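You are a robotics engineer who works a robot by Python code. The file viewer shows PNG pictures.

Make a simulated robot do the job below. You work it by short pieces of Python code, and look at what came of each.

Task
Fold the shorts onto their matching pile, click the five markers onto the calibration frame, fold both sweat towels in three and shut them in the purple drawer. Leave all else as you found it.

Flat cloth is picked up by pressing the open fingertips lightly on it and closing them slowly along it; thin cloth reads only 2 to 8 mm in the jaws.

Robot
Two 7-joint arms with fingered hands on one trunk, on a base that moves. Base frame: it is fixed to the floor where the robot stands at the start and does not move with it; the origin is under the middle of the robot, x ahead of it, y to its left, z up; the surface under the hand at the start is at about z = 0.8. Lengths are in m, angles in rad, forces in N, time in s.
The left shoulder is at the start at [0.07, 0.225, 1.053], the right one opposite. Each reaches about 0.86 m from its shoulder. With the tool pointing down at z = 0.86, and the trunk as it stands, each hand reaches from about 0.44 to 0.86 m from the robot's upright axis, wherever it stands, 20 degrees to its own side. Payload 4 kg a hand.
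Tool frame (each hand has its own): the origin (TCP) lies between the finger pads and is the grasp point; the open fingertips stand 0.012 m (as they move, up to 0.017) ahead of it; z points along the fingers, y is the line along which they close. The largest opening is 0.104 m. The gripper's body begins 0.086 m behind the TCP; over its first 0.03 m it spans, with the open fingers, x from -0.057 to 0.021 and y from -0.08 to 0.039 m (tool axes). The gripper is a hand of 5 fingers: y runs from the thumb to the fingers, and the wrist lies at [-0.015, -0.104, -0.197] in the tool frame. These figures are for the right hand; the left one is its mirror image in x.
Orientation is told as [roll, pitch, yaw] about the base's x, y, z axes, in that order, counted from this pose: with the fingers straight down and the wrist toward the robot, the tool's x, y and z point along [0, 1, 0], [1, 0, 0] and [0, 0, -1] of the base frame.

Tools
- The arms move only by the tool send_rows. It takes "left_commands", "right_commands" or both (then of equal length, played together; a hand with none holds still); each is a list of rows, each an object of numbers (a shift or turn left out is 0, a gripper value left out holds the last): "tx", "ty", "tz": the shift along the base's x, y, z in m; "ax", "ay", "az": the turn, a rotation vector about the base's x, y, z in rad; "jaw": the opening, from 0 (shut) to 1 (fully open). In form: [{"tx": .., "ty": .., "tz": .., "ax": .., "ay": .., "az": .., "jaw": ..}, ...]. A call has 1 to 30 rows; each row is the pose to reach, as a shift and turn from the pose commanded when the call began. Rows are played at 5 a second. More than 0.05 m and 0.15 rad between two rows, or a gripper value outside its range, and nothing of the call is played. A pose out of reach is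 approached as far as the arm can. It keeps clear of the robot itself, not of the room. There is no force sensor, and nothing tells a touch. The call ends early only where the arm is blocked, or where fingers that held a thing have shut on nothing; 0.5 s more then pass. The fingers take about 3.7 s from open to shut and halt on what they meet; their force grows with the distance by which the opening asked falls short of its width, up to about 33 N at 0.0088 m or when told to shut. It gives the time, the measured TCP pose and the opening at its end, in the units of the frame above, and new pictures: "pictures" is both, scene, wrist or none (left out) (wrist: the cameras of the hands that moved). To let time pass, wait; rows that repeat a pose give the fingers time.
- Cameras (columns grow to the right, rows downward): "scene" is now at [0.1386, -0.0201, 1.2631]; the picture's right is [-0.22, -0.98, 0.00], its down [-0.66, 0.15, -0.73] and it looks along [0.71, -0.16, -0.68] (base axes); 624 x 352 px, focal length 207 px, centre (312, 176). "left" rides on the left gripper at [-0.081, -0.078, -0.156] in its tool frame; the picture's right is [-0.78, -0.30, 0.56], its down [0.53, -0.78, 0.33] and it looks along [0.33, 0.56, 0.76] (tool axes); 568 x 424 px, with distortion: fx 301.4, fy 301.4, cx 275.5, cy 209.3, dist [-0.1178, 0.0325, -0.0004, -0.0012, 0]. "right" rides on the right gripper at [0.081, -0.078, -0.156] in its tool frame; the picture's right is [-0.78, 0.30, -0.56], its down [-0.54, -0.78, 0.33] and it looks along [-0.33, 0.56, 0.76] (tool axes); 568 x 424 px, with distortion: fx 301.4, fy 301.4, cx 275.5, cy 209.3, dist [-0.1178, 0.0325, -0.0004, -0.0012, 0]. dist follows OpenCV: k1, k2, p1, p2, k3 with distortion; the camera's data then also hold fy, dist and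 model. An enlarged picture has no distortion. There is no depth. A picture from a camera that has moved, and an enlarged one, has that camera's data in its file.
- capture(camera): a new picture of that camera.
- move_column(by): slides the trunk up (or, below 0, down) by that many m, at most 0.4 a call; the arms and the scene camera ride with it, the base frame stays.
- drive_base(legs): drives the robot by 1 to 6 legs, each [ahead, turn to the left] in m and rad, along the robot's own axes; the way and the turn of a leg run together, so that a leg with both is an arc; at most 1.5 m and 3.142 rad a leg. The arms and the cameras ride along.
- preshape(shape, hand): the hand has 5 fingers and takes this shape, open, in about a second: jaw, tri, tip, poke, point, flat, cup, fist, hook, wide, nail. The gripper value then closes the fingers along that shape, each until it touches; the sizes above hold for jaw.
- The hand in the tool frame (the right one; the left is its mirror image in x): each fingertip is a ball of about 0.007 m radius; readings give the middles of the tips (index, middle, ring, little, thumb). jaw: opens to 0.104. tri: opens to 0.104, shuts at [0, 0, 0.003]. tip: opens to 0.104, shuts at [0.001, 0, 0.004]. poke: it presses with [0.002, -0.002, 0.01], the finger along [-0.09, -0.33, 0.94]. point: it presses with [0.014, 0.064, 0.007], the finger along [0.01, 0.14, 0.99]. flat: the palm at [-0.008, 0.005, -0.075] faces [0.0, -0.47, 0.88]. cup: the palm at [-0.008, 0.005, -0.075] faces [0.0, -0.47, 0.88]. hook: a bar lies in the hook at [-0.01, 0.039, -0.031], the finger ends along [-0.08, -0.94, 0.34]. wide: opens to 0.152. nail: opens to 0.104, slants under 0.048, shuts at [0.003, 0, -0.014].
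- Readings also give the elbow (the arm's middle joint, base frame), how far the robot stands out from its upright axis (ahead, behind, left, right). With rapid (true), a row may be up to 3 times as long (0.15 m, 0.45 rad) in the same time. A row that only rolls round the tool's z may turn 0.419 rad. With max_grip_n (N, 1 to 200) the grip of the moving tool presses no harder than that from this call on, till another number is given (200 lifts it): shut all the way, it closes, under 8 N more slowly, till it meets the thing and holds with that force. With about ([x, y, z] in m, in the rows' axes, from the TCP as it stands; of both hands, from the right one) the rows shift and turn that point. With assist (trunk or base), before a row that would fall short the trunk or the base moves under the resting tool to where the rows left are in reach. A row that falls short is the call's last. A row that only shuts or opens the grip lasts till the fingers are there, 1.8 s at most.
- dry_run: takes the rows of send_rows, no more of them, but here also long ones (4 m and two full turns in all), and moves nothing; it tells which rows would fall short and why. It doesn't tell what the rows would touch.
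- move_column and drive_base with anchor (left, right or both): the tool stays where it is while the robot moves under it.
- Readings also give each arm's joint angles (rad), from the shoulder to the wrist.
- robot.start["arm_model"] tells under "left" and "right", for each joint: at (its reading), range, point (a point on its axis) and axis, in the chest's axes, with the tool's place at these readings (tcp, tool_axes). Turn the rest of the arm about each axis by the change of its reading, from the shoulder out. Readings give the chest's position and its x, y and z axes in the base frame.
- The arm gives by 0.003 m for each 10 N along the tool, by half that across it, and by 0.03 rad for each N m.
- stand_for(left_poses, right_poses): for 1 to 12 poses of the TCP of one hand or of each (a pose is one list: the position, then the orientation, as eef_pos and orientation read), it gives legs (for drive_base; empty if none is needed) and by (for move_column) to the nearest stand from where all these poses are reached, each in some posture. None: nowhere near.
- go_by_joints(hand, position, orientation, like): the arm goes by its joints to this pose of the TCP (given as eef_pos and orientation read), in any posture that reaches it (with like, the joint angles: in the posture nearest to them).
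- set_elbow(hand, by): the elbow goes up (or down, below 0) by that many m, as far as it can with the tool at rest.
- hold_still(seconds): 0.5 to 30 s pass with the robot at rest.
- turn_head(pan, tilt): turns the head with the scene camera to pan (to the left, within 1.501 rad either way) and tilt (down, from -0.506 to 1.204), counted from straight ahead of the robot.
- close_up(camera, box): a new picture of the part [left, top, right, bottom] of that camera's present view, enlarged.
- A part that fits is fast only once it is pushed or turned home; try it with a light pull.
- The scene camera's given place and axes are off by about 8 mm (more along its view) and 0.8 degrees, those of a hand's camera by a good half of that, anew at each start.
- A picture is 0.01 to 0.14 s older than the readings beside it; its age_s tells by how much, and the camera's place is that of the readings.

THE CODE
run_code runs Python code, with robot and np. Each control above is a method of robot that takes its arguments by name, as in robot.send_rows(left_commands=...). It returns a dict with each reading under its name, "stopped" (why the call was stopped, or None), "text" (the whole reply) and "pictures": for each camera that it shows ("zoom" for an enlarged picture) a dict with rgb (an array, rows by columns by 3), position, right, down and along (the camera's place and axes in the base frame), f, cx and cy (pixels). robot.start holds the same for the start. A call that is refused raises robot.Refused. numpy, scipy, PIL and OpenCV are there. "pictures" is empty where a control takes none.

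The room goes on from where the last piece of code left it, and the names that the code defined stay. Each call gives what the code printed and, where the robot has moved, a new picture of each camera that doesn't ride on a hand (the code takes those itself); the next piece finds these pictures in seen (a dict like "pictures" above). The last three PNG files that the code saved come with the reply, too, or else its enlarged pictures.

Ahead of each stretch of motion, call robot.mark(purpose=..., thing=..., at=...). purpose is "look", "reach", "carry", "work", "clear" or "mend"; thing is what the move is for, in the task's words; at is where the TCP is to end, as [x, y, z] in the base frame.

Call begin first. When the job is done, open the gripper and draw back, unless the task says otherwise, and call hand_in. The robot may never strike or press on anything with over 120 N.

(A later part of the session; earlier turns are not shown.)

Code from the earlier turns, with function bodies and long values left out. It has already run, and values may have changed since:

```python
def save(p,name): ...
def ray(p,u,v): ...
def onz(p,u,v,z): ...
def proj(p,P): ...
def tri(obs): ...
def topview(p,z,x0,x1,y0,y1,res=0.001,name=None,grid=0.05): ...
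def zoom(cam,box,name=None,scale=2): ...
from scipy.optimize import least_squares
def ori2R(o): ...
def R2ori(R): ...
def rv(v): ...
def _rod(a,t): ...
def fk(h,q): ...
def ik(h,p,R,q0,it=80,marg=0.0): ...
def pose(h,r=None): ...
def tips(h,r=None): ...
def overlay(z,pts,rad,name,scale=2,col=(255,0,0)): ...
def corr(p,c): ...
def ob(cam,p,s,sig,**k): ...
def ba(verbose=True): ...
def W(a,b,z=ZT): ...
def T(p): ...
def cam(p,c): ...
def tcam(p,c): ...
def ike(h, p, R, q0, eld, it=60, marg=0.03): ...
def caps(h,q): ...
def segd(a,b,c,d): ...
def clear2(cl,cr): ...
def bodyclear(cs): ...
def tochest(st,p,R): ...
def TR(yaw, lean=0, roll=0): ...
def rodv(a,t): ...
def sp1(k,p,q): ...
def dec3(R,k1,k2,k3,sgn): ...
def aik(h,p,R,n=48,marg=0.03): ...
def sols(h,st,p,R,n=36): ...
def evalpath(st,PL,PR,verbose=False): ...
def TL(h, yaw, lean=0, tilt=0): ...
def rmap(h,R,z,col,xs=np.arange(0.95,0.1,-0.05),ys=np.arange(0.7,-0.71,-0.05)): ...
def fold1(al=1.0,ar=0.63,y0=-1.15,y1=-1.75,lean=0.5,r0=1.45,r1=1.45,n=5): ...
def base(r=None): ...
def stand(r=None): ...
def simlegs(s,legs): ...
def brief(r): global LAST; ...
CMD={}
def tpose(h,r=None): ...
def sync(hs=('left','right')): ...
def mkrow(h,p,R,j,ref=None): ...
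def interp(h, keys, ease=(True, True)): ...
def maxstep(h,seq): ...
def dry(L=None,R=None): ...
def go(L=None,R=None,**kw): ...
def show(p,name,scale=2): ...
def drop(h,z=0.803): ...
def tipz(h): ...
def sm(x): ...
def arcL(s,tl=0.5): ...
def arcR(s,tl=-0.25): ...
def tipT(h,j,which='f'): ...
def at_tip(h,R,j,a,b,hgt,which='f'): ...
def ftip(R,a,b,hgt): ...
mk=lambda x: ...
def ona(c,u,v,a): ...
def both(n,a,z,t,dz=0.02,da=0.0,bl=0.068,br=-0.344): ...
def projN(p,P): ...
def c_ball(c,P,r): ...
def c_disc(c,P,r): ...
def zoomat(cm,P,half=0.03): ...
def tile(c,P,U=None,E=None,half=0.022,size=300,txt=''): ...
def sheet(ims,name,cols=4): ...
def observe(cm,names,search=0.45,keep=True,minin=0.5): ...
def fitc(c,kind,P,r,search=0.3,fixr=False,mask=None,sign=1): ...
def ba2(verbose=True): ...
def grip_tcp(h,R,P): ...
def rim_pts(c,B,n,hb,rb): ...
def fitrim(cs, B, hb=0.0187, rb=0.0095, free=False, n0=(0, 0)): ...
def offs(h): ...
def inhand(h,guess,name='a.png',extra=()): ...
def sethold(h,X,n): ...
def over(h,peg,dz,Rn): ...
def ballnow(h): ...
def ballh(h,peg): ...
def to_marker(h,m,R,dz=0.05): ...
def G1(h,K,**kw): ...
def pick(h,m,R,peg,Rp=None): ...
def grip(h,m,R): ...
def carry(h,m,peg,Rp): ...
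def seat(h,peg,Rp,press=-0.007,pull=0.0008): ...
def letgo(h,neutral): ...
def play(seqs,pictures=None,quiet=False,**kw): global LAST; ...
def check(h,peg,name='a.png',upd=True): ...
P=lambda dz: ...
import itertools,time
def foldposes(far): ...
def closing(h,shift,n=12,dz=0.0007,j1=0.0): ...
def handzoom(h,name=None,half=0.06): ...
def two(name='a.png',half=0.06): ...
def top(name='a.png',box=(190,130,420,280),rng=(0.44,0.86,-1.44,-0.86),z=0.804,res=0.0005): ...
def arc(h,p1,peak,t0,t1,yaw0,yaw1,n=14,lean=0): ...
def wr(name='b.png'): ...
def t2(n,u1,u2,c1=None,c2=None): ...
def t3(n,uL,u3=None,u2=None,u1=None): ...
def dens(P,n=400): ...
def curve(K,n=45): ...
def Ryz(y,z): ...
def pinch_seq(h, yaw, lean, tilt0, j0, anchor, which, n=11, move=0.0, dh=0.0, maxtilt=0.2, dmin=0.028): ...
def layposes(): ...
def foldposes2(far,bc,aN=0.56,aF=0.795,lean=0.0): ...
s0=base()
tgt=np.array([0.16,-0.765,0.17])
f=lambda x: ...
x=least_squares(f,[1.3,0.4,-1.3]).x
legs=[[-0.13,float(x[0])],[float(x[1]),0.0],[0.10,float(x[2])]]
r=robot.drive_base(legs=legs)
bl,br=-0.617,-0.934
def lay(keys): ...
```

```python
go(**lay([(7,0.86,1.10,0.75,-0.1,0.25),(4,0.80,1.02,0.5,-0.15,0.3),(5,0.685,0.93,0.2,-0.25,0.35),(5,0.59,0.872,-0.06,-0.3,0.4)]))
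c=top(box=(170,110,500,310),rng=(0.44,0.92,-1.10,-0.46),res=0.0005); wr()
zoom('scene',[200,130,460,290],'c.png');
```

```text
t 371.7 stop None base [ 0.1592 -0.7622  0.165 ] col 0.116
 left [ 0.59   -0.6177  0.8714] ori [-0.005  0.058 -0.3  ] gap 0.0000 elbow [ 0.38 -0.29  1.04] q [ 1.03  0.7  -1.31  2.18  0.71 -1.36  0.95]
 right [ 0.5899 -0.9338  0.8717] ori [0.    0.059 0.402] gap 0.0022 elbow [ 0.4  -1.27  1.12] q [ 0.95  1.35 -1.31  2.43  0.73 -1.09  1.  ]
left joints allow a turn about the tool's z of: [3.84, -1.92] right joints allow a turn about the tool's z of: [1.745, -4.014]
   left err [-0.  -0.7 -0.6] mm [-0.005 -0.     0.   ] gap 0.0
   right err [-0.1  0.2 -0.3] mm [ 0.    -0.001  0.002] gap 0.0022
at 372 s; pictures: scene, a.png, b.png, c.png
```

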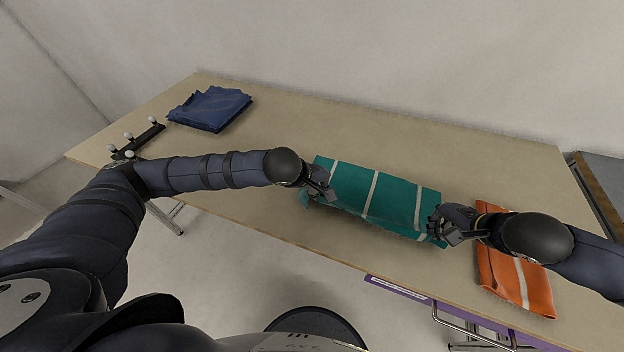

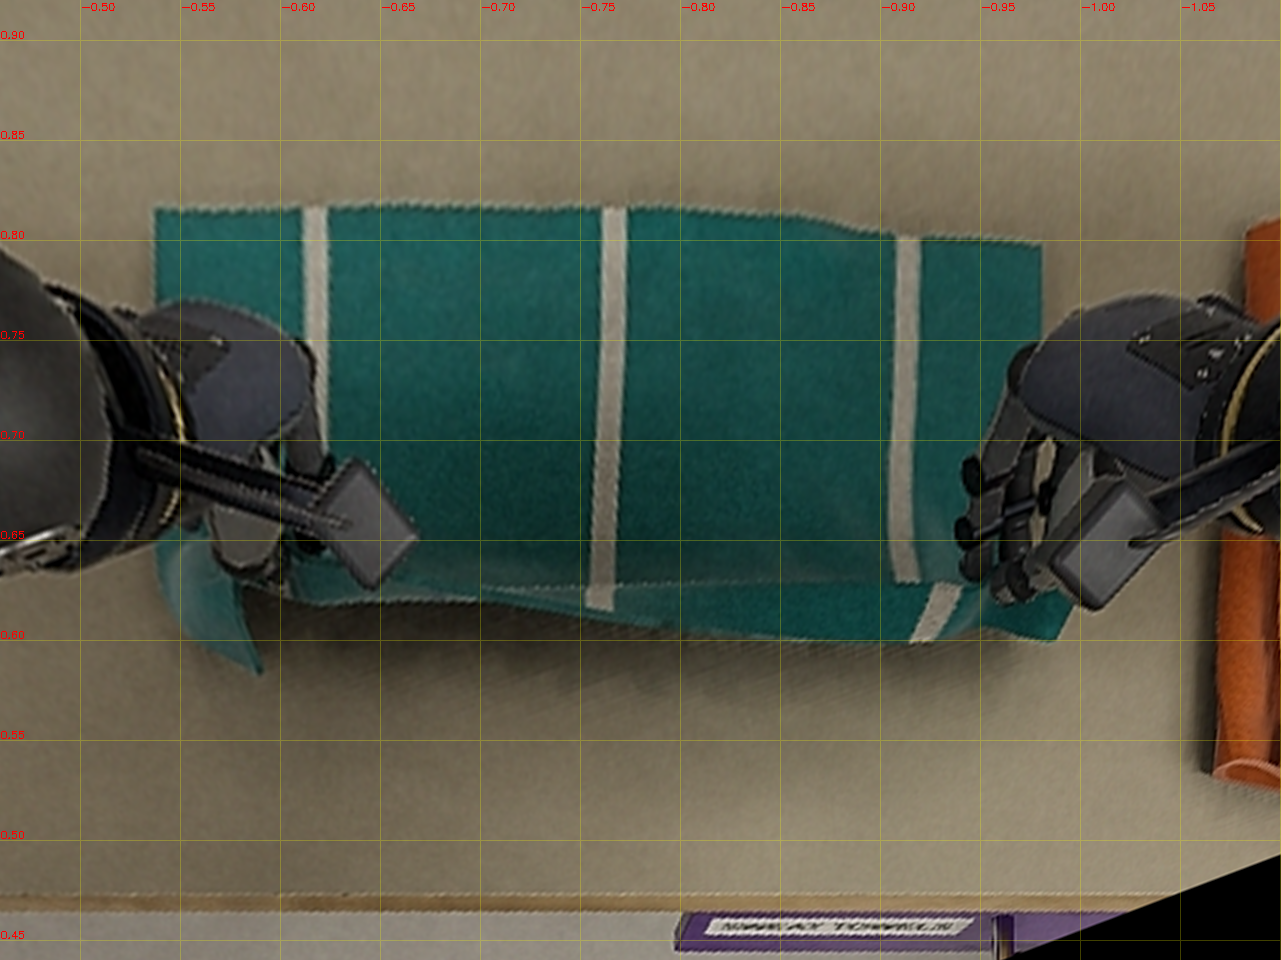

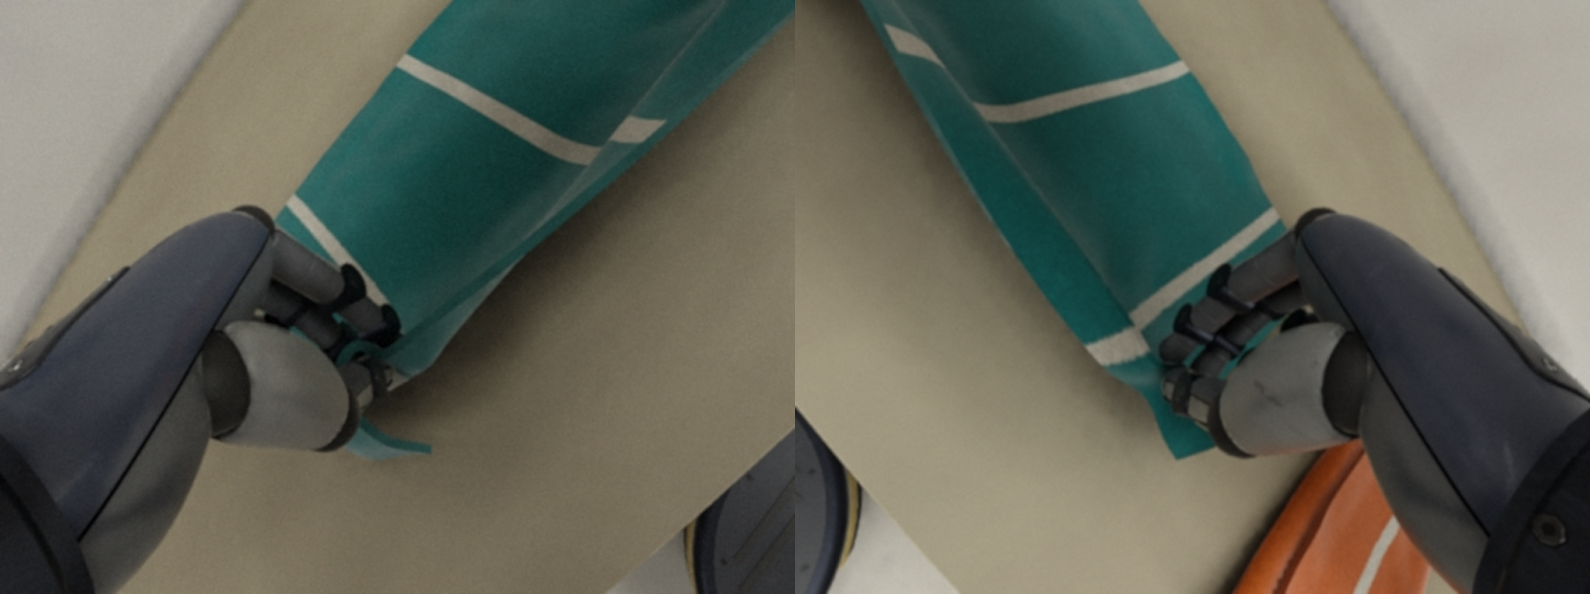

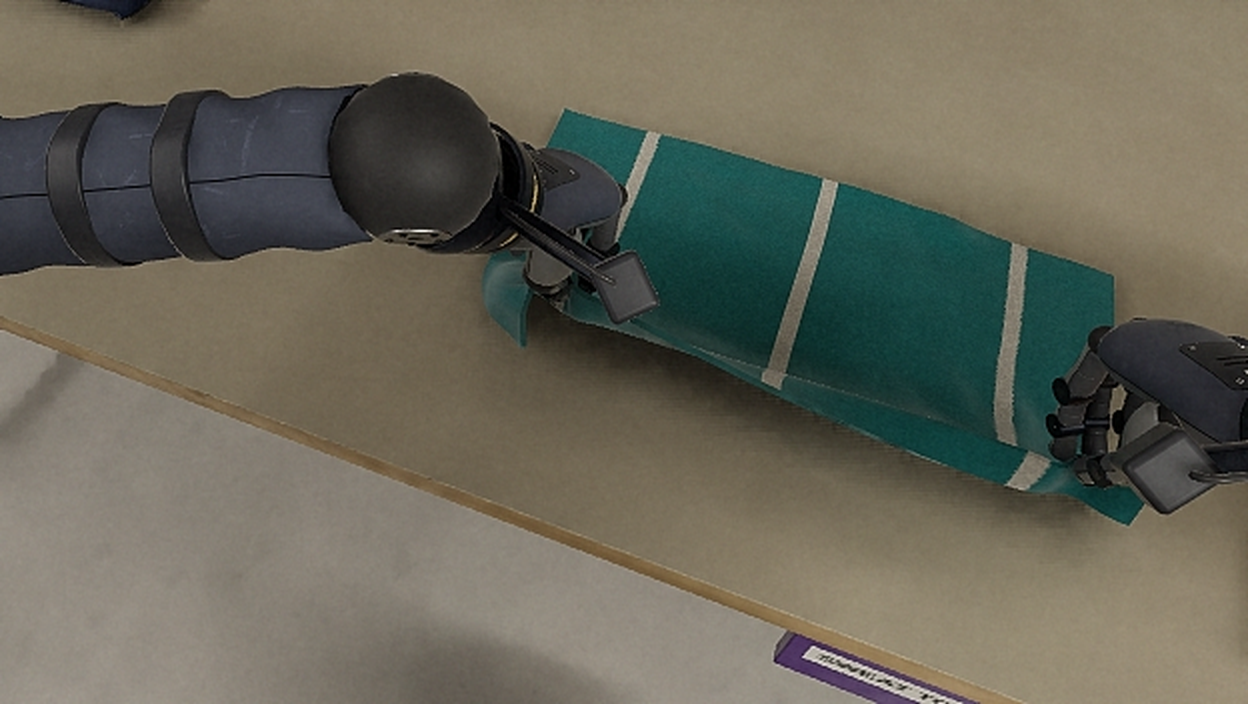

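```python
ZL=zoomat('left',np.array([0.57,-0.595,0.845]),0.07); show(ZL,'a.png'); cL6=tcam(ZL,'left')
ZS=zoomat('scene',np.array([0.57,-0.595,0.845]),0.07); show(ZS,'b.png'); cS6=tcam(ZS,'scene')
ZR=zoomat('right',np.array([0.58,-0.93,0.855]),0.07); show(ZR,'c.png'); cR6=tcam(ZR,'right')
```

```text
at 372 s; pictures: a.png, b.png, c.png
```

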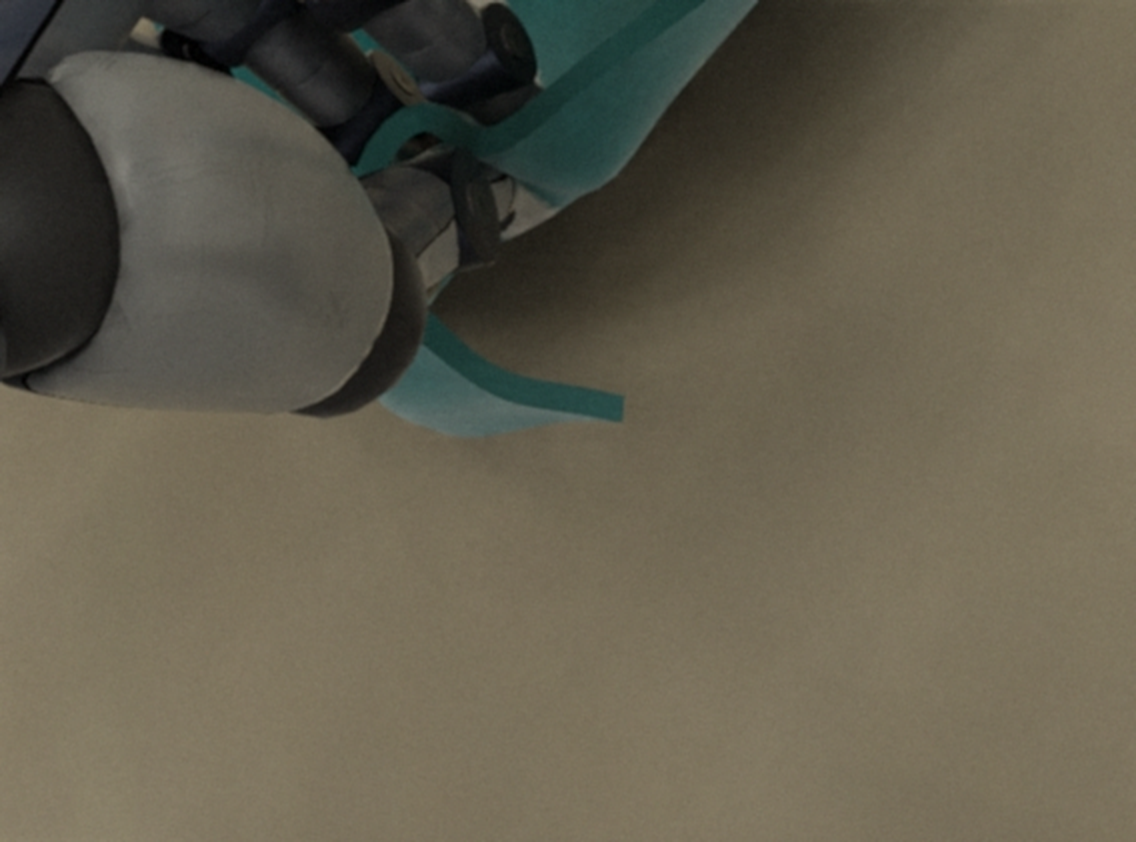

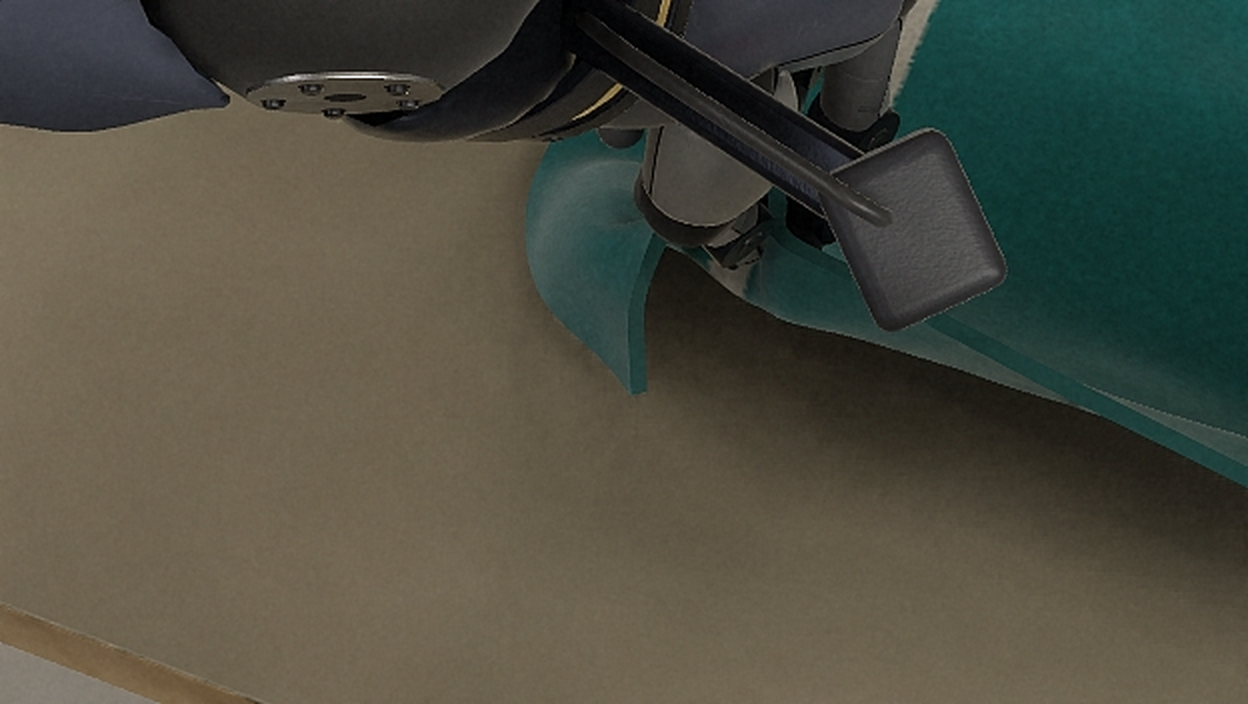

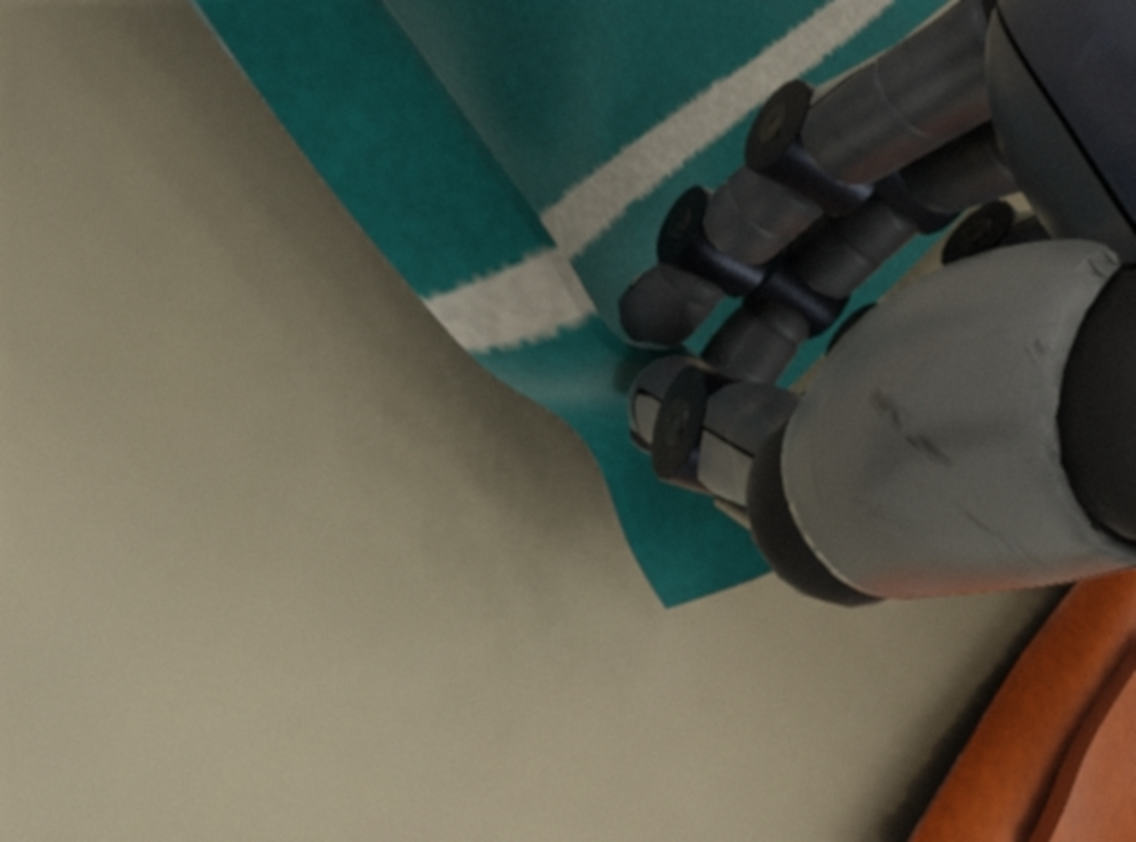

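```python
print(tri([(cL6,623/2,408/2),(cS6,638/2,393/2)]))
go(L=[(4,[0.565,bl+0.002,0.842],TL('left',-0.55,tilt=0.1),None),(4,[0.558,bl-0.002,0.820],TL('left',-0.6,tilt=0.25),None)],R=[(4,[0.563,br+0.002,0.842],TL('right',0.45,tilt=-0.1),None),(4,[0.556,br+0.002,0.820],TL('right',0.45,tilt=-0.05),None)])
print(tipz('left'),tipz('right'))
TB=dict(box=(170,110,500,310),rng=(0.44,0.88,-1.10,-0.46),res=0.0005)
c=top(**TB); two('b.png',0.08)
```

```text
(array([ 0.5641, -0.5996,  0.8382]), [0.0003, 0.0003])
t 373.7 stop None base [ 0.1592 -0.7622  0.165 ] col 0.115
 left [ 0.5584 -0.6194  0.8202] ori [ 0.005 -0.248 -0.602] gap 0.0000 elbow [ 0.3  -0.25  1.02] q [ 0.77  0.93 -1.38  2.26  0.31 -0.78  0.8 ]
 right [ 0.5562 -0.9324  0.8208] ori [-0.002  0.049  0.451] gap 0.0014 elbow [ 0.39 -1.27  1.11] q [ 0.86  1.36 -1.48  2.45  0.46 -0.98  1.11]
left joints allow a turn about the tool's z of: [0.698, -1.745] right joints allow a turn about the tool's z of: [1.745, -4.189]
   left err [ 0.4 -0.4  0.2] mm [ 0.005 -0.001 -0.001] gap 0.0
   right err [ 0.2 -0.4  0.8] mm [-0.001 -0.002  0.001] gap 0.0014
[11.8 11.2 13.7 26.1 14.6] [ 9.3 10.7 13.9 25.6 12.3]
at 374 s; pictures: scene, a.png, b.png
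```

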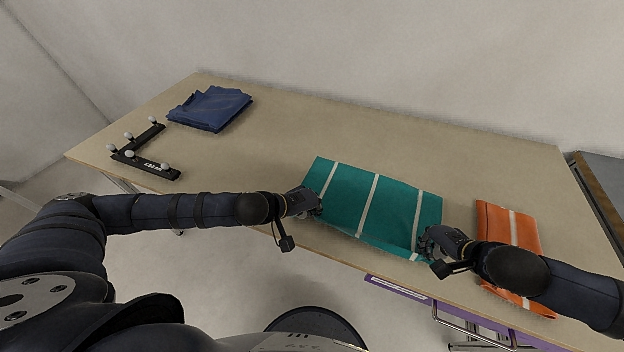

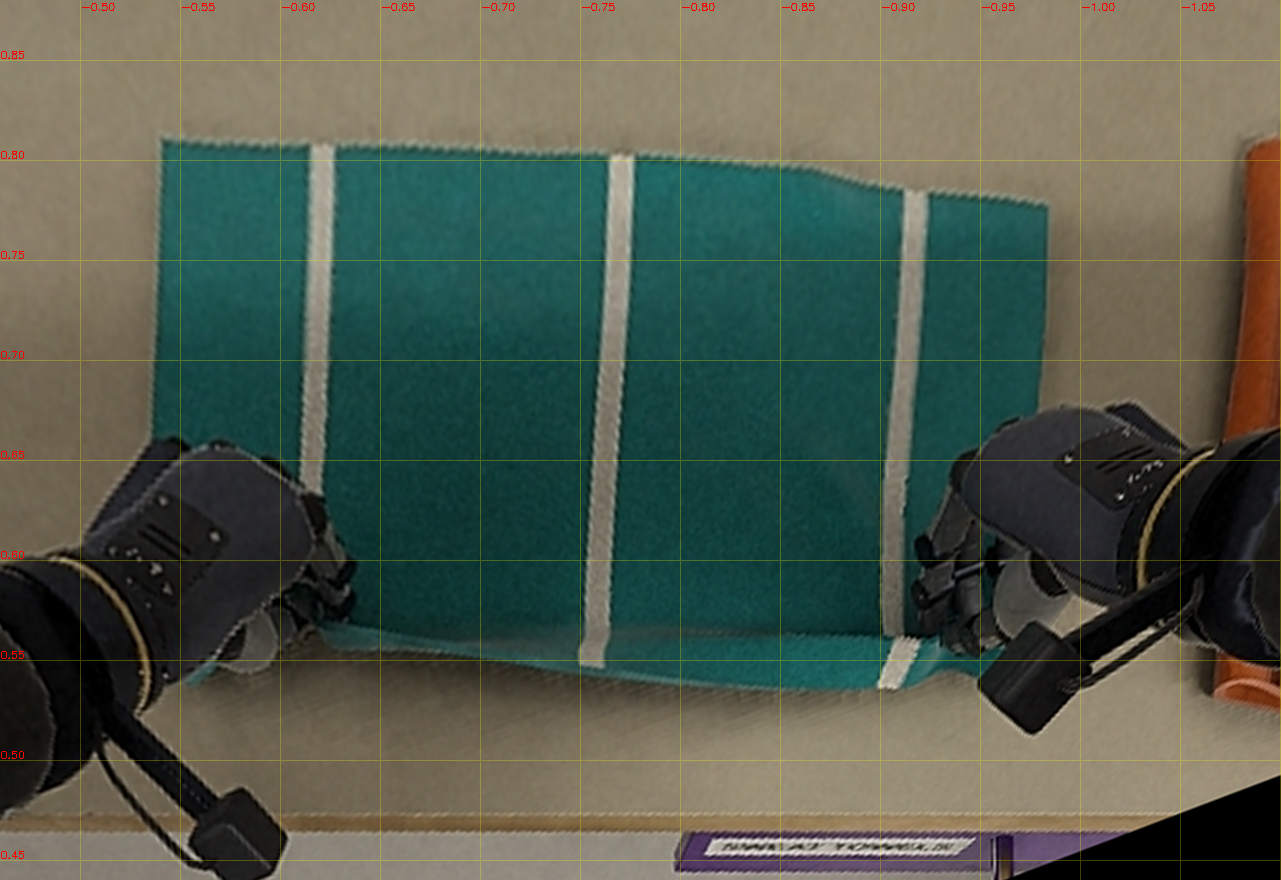

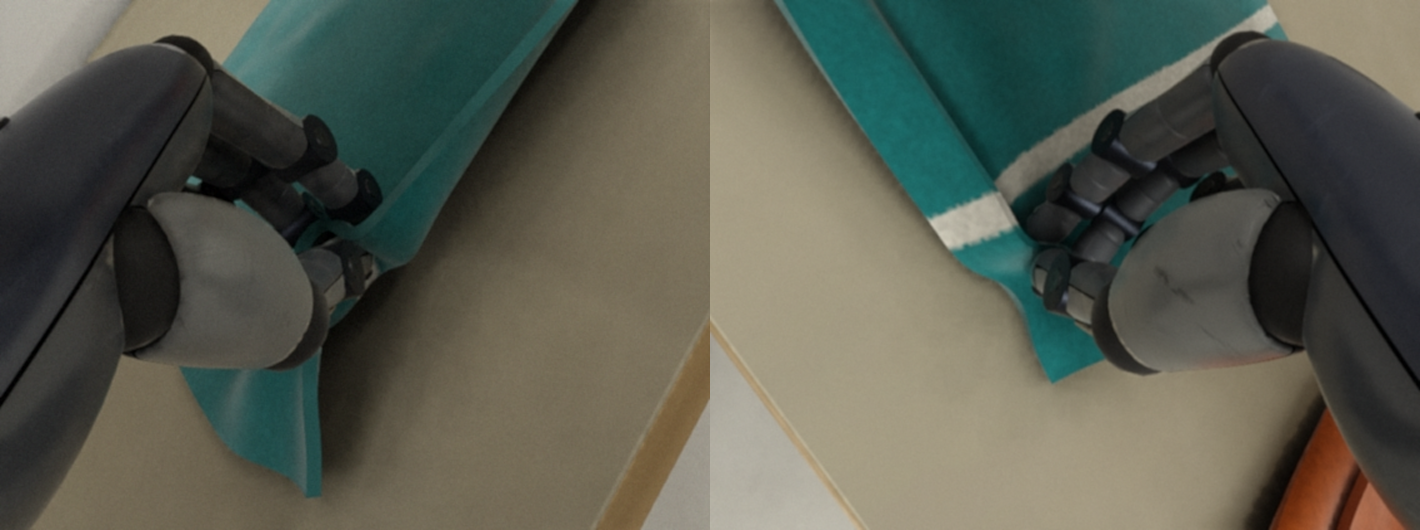

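```python
RLw=TL('left',-0.35,tilt=-0.25); RRw=TL('right',0.4,tilt=-0.35)
w1L=at_tip('left',RLw,0.42,0.566,-0.614,0.009,'f'); w1R=at_tip('right',RRw,0.42,0.560,-0.932,0.009,'f')
w2L=w1L+[-0.036,0.008,0.001]; w2R=w1R+[-0.040,-0.006,0.001]
robot.mark(purpose='clear',thing='teal sweat towel',at=W(*w2L).tolist())
go(L=[(2,CMD['left'][0]+[0,0,0.001],None,0.12),(5,w1L,RLw,0.42),(4,w2L,None,None),(3,w2L+[-0.006,0.006,0.035],None,None)],R=[(2,CMD['right'][0]+[0,0,0.001],None,0.12),(5,w1R,RRw,0.42),(4,w2R,None,None),(3,w2R+[0.004,-0.008,0.033],TL('right',0.7,tilt=-0.35),None)])
c=top(**TB); two('b.png',0.10)
```

```text
right hand would fall short: row 14, 15 (row 14: joint 4 at its end (1 is at the shoulder); short by 0.009 m and 0.07 rad; the last pose is in reach with the trunk moved by 0.05 m; with assist the robot looks for a place from which the rows are in reach)
left fingertips at the last pose, as now bent (base frame): [[0.356, -0.698, 0.858], [0.369, -0.682, 0.856], [0.37, -0.667, 0.863], [0.383, -0.657, 0.874], [0.359, -0.687, 0.864]]
right fingertips at the last pose, as now bent (base frame): [[0.281, -1.031, 0.857], [0.288, -1.048, 0.858], [0.291, -1.063, 0.863], [0.304, -1.074, 0.873], [0.272, -1.043, 0.864]]
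Traceback (most recent call last):
  File "code136", line 5, in <module>
    go(L=[(2,CMD['left'][0]+[0,0,0.001],None,0.12),(5,w1L,RLw,0.42),(4,w2L,None,None),(3,w2L+[-0.006,0.006,0.035],None,None)],R=[(2,CMD['right'][0]+[0,0,0.001],None,0.12),(5,w1R,RRw,0.42),(4,w2R,None,None),(3,w2R+[0.004,-0.008,0.033],TL('right',0.7,tilt=-0.35),None)])
    ~~^^^^^^^^^^^^^^^^^^^^^^^^^^^^^^^^^^^^^^^^^^^^^^^^^^^^^^^^^^^^^^^^^^^^^^^^^^^^^^^^^^^^^^^^^^^^^^^^^^^^^^^^^^^^^^^^^^^^^^^^^^^^^^^^^^^^^^^^^^^^^^^^^^^^^^^^^^^^^^^^^^^^^^^^^^^^^^^^^^^^^^^^^^^^^^^^^^^^^^^^^^^^^^^^^^^^^^^^^^^^^^^^^^^^^^^^^^^^^^^^^^^^^^^^^^^^^^^^^^^^^^
  File "code20", line 11, in go
    return play(s,**kw)
  File "code78", line 16, in play
    if 'every row is in reach' not in t: print(t); raise RuntimeError('not in reach; nothing of this part was played')
                                                   ^^^^^^^^^^^^^^^^^^^^^^^^^^^^^^^^^^^^^^^^^^^^^^^^^^^^^^^^^^^^^^^^^^^
RuntimeError: not in reach; nothing of this part was played
at 374 s; pictures: scene
```

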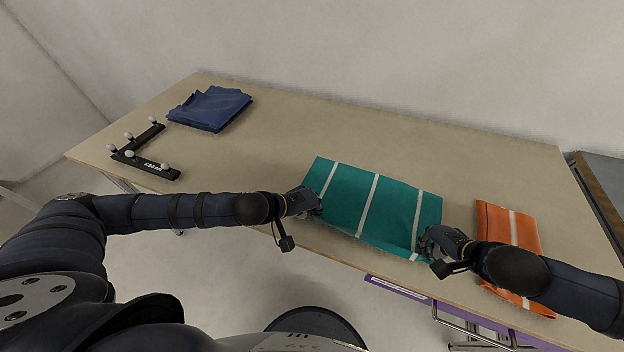

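```python
go(L=[(2,CMD['left'][0]+[0,0,0.001],None,0.12),(5,w1L,RLw,0.42),(4,w2L,None,None)],R=[(2,CMD['right'][0]+[0,0,0.001],None,0.12),(5,w1R,RRw,0.42),(4,w2R,None,None)])
c=top(**TB); two('b.png',0.10)
```

```text
t 377.3 stop None base [ 0.1592 -0.7622  0.165 ] col 0.116
 left [ 0.5032 -0.5996  0.8285] ori [ 0.002  0.25  -0.349] gap 0.0425 elbow [ 0.36 -0.27  1.03] q [ 0.96  0.78 -1.4   2.31  0.75 -1.42  0.96]
 right [ 0.4962 -0.9458  0.8303] ori [0.002 0.347 0.405] gap 0.0410 elbow [ 0.4  -1.27  1.11] q [ 0.93  1.33 -1.45  2.51  0.81 -1.24  1.04]
left joints allow a turn about the tool's z of: [4.014, -1.745] right joints allow a turn about the tool's z of: [0.0, -4.189]
   left err [-0.  -0.2  0.4] mm [ 0.002 -0.001  0.001] gap 0.0425
   right err [ 1.5 -0.3 -0.5] mm [ 0.003 -0.002  0.004] gap 0.041
at 377 s; pictures: scene, a.png, b.png
```

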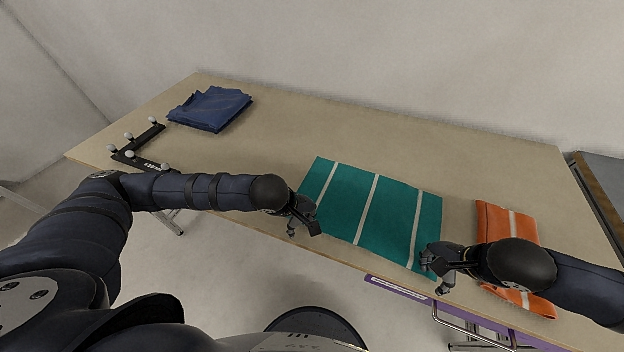

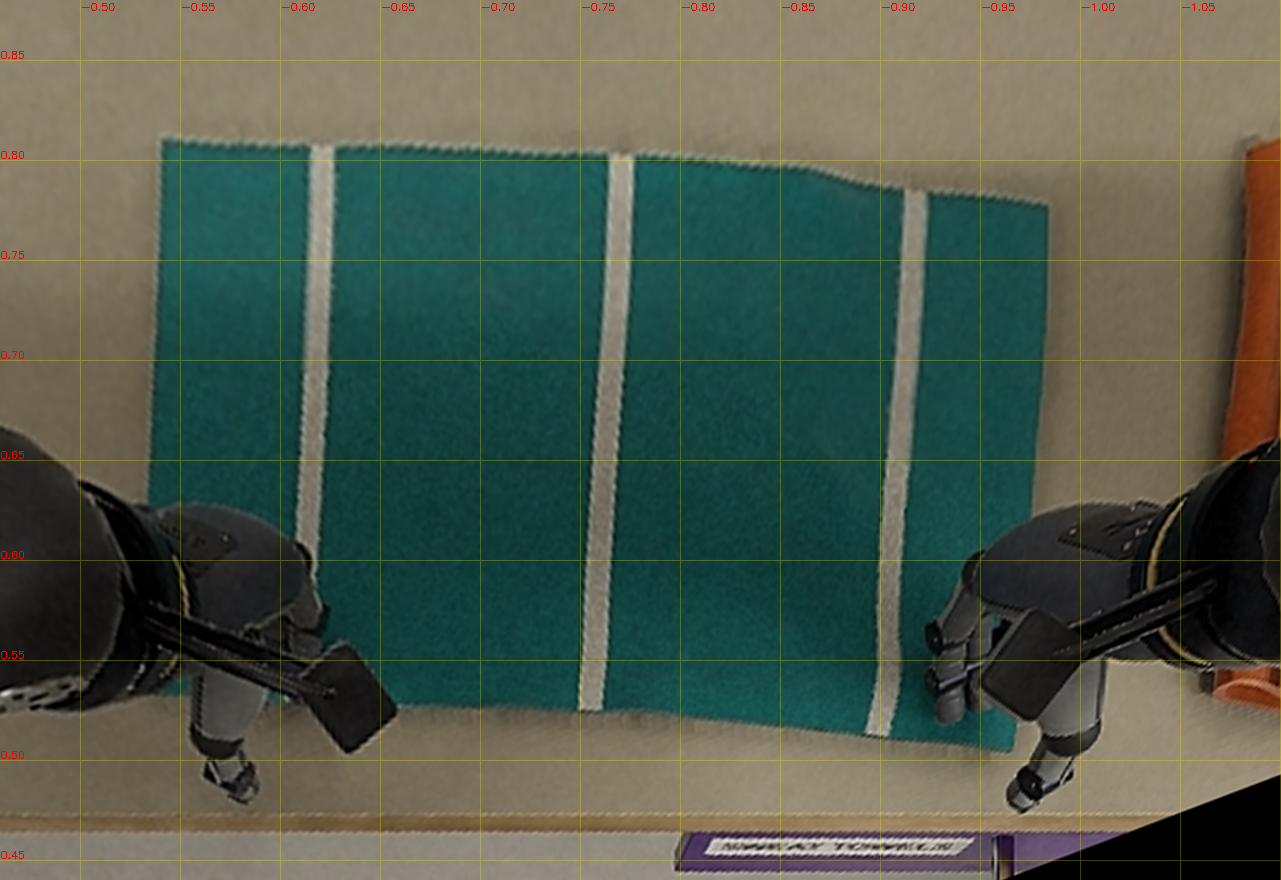

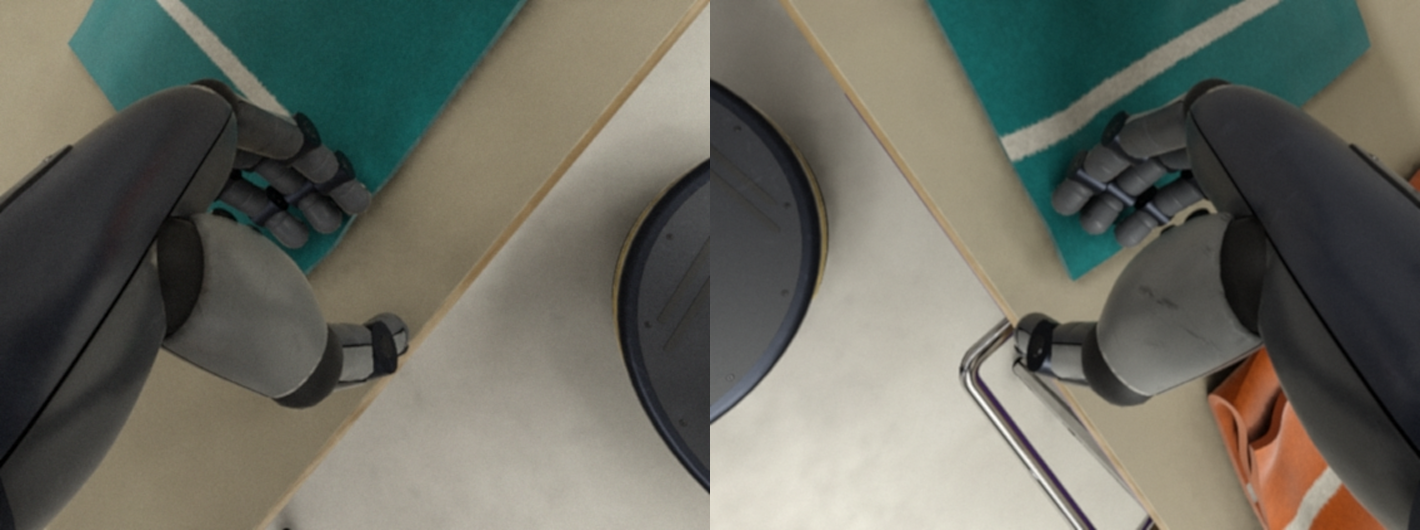

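```python
y0=-0.05
RL=TL('left',-np.pi/2+y0,tilt=0.07); RR=TL('right',np.pi/2+y0,lean=0.1,tilt=-0.05)
J0=0.44
pL=at_tip('left',RL,J0,0.558,-0.5285+0.008,0.0,'t'); pR=at_tip('right',RR,J0,0.782,-0.540+0.007,0.0,'f')
print(pL,pR)
robot.mark(purpose='reach',thing='teal sweat towel',at=W(*pL).tolist())
go(L=[(3,w2L+[0.008,0.008,0.03],TL('left',-0.6,tilt=-0.2),None),(10,pL+[0,0.003,0.035],RL,J0),(4,pL+[0,0,0.006],None,None)],R=[(3,w2R+[0.035,0.008,0.03],TL('right',0.6,tilt=-0.3),None),(10,pR+[0,-0.008,0.04],RR,J0),(4,pR+[0,0,0.007],None,None)])
print(tipz('left'),tipz('right'))
c=top(**TB); two('b.png',0.07)
zoomo=zoomat('scene',np.array([0.66,-1.15,0.81]),0.17); show(zoomo,'c.png')
```

```text
[ 0.5565 -0.5506  0.8121] [ 0.777  -0.5629  0.8122]
t 382.2 stop None base [ 0.1592 -0.7622  0.165 ] col 0.116
 left [ 0.5564 -0.5507  0.8182] ori [ 0.002 -0.073 -1.621] gap 0.0446 elbow [ 0.33 -0.25  1.05] q [ 0.98  0.91 -1.31  1.81  1.82 -1.06 -1.13]
 right [ 0.7769 -0.563   0.819 ] ori [-0.098  0.052  1.517] gap 0.0443 elbow [ 0.57 -0.89  1.06] q [ 1.21 -0.01 -1.32  0.78  1.44 -0.95 -0.73]
left joints allow a turn about the tool's z of: [2.618, -2.443] right joints allow a turn about the tool's z of: [1.92, -0.349]
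   left err [-0.1 -0.1  0.1] mm [-0.003 -0.002 -0.   ] gap 0.0446
   right err [-0.  -0.  -0.2] mm [-0.002  0.002  0.001] gap 0.0443
[ 9.9  8.9 12.9 25.8  5.6] [ 5.7  7.6 13.1 26.2 11.1]
at 382 s; pictures: scene, a.png, b.png, c.png
```

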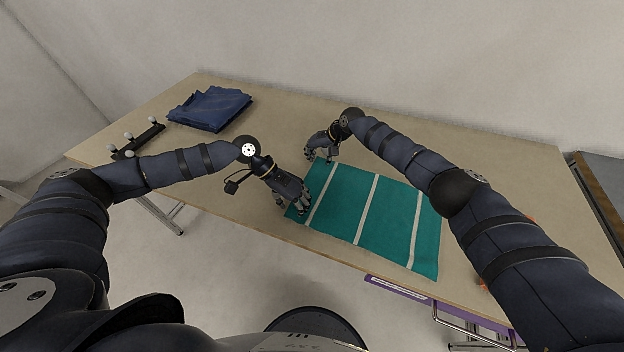

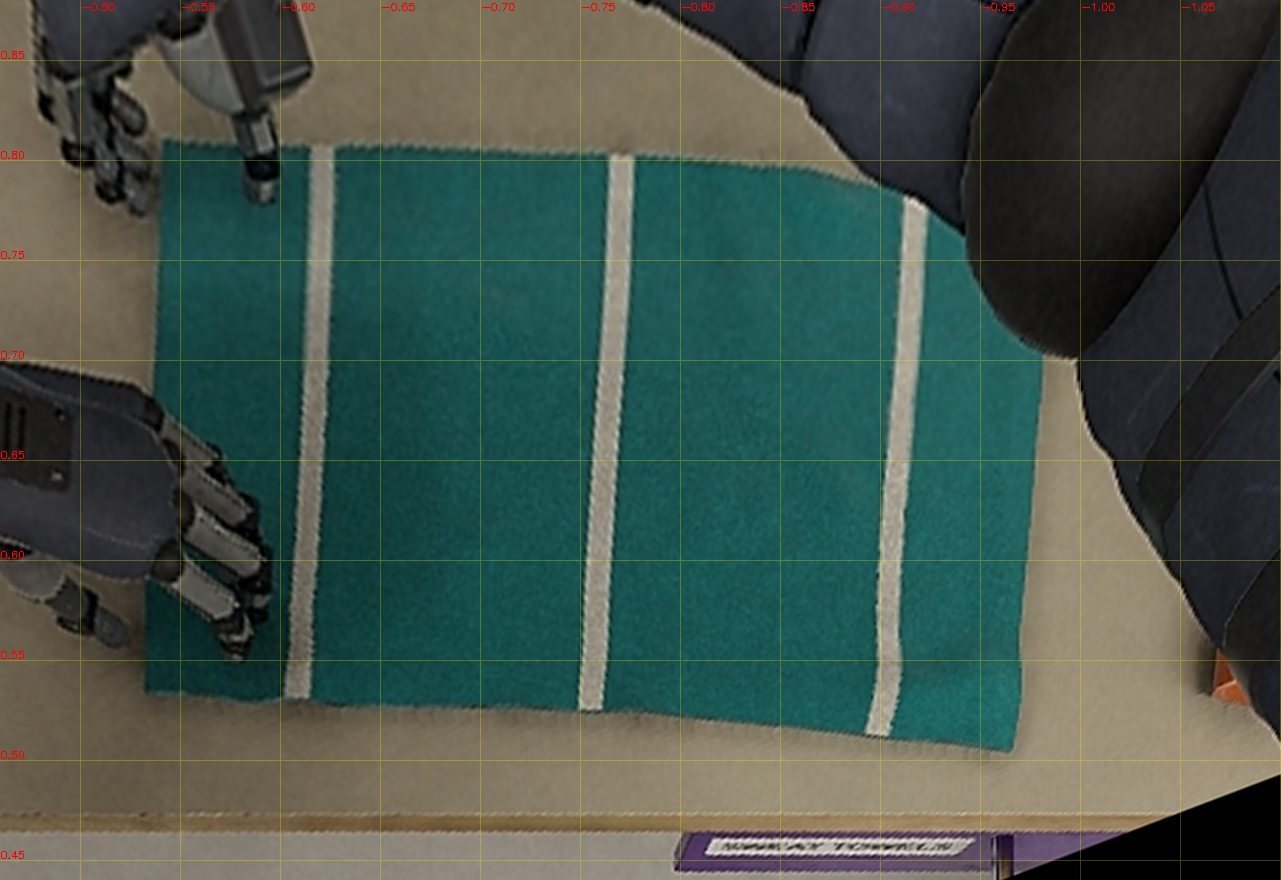

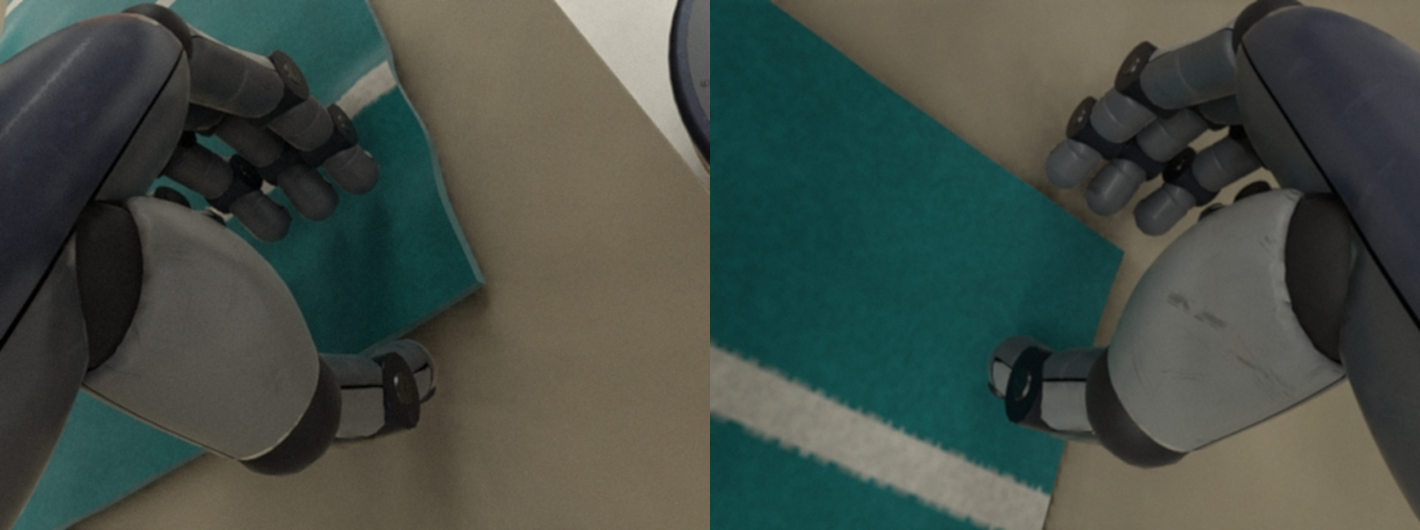

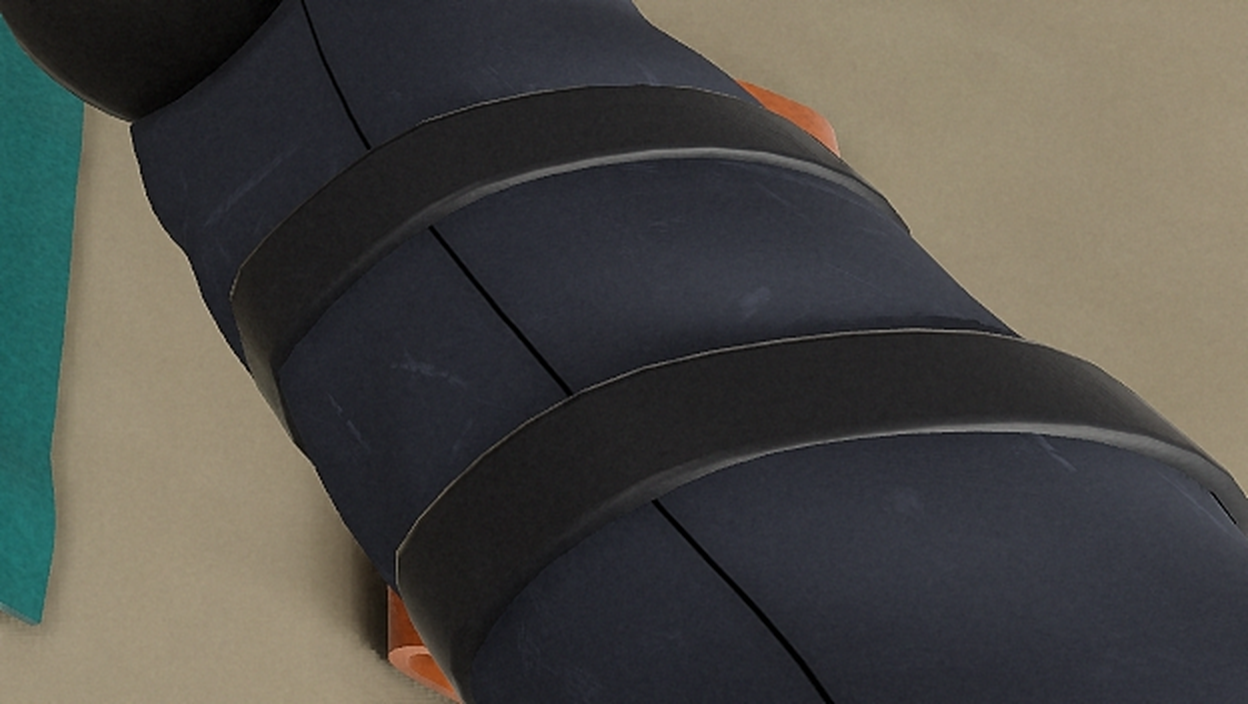

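```python
cL=CMD['left'][0].copy(); cR=CMD['right'][0].copy()
RR=TL('right',np.pi/2+y0,lean=0.07,tilt=-0.035)
go(L=[(2,cL+[0,-0.004,-0.0060],None,None)],R=[(2,cR+[0,-0.002,-0.0075],RR,None)],quiet=True)
print(tipz('left'),tipz('right'))
play({'left':closing('left',[-0.001,-0.019,0.0012],n=11,dz=0.0003),'right':closing('right',[-0.001,-0.019,-0.0006],n=11,dz=0.0)},quiet=True)
print(tipz('left'),tipz('right'))
c=top(**TB); two('b.png',0.06)
```

```text
left err [-0.2 -0.1  2.2] mm [-0.    -0.002  0.002] gap 0.0454
   right err [-0.1  0.3  1.7] mm [-0.    -0.002 -0.001] gap 0.0446
[ 5.9  5.   8.9 21.8  2.2] [ 0.7  2.2  7.3 20.1  5. ]
   left err [-0.2  0.1  0.9] mm [-0.003 -0.002  0.002] gap 0.0043
   right err [-1.2  0.4  1.7] mm [-0.     0.     0.001] gap 0.0032
[ 4.3  4.2  6.3 20.1  6.7] [ 1.   3.2  7.3 20.1  6.4]
at 386 s; pictures: scene, a.png, b.png
```

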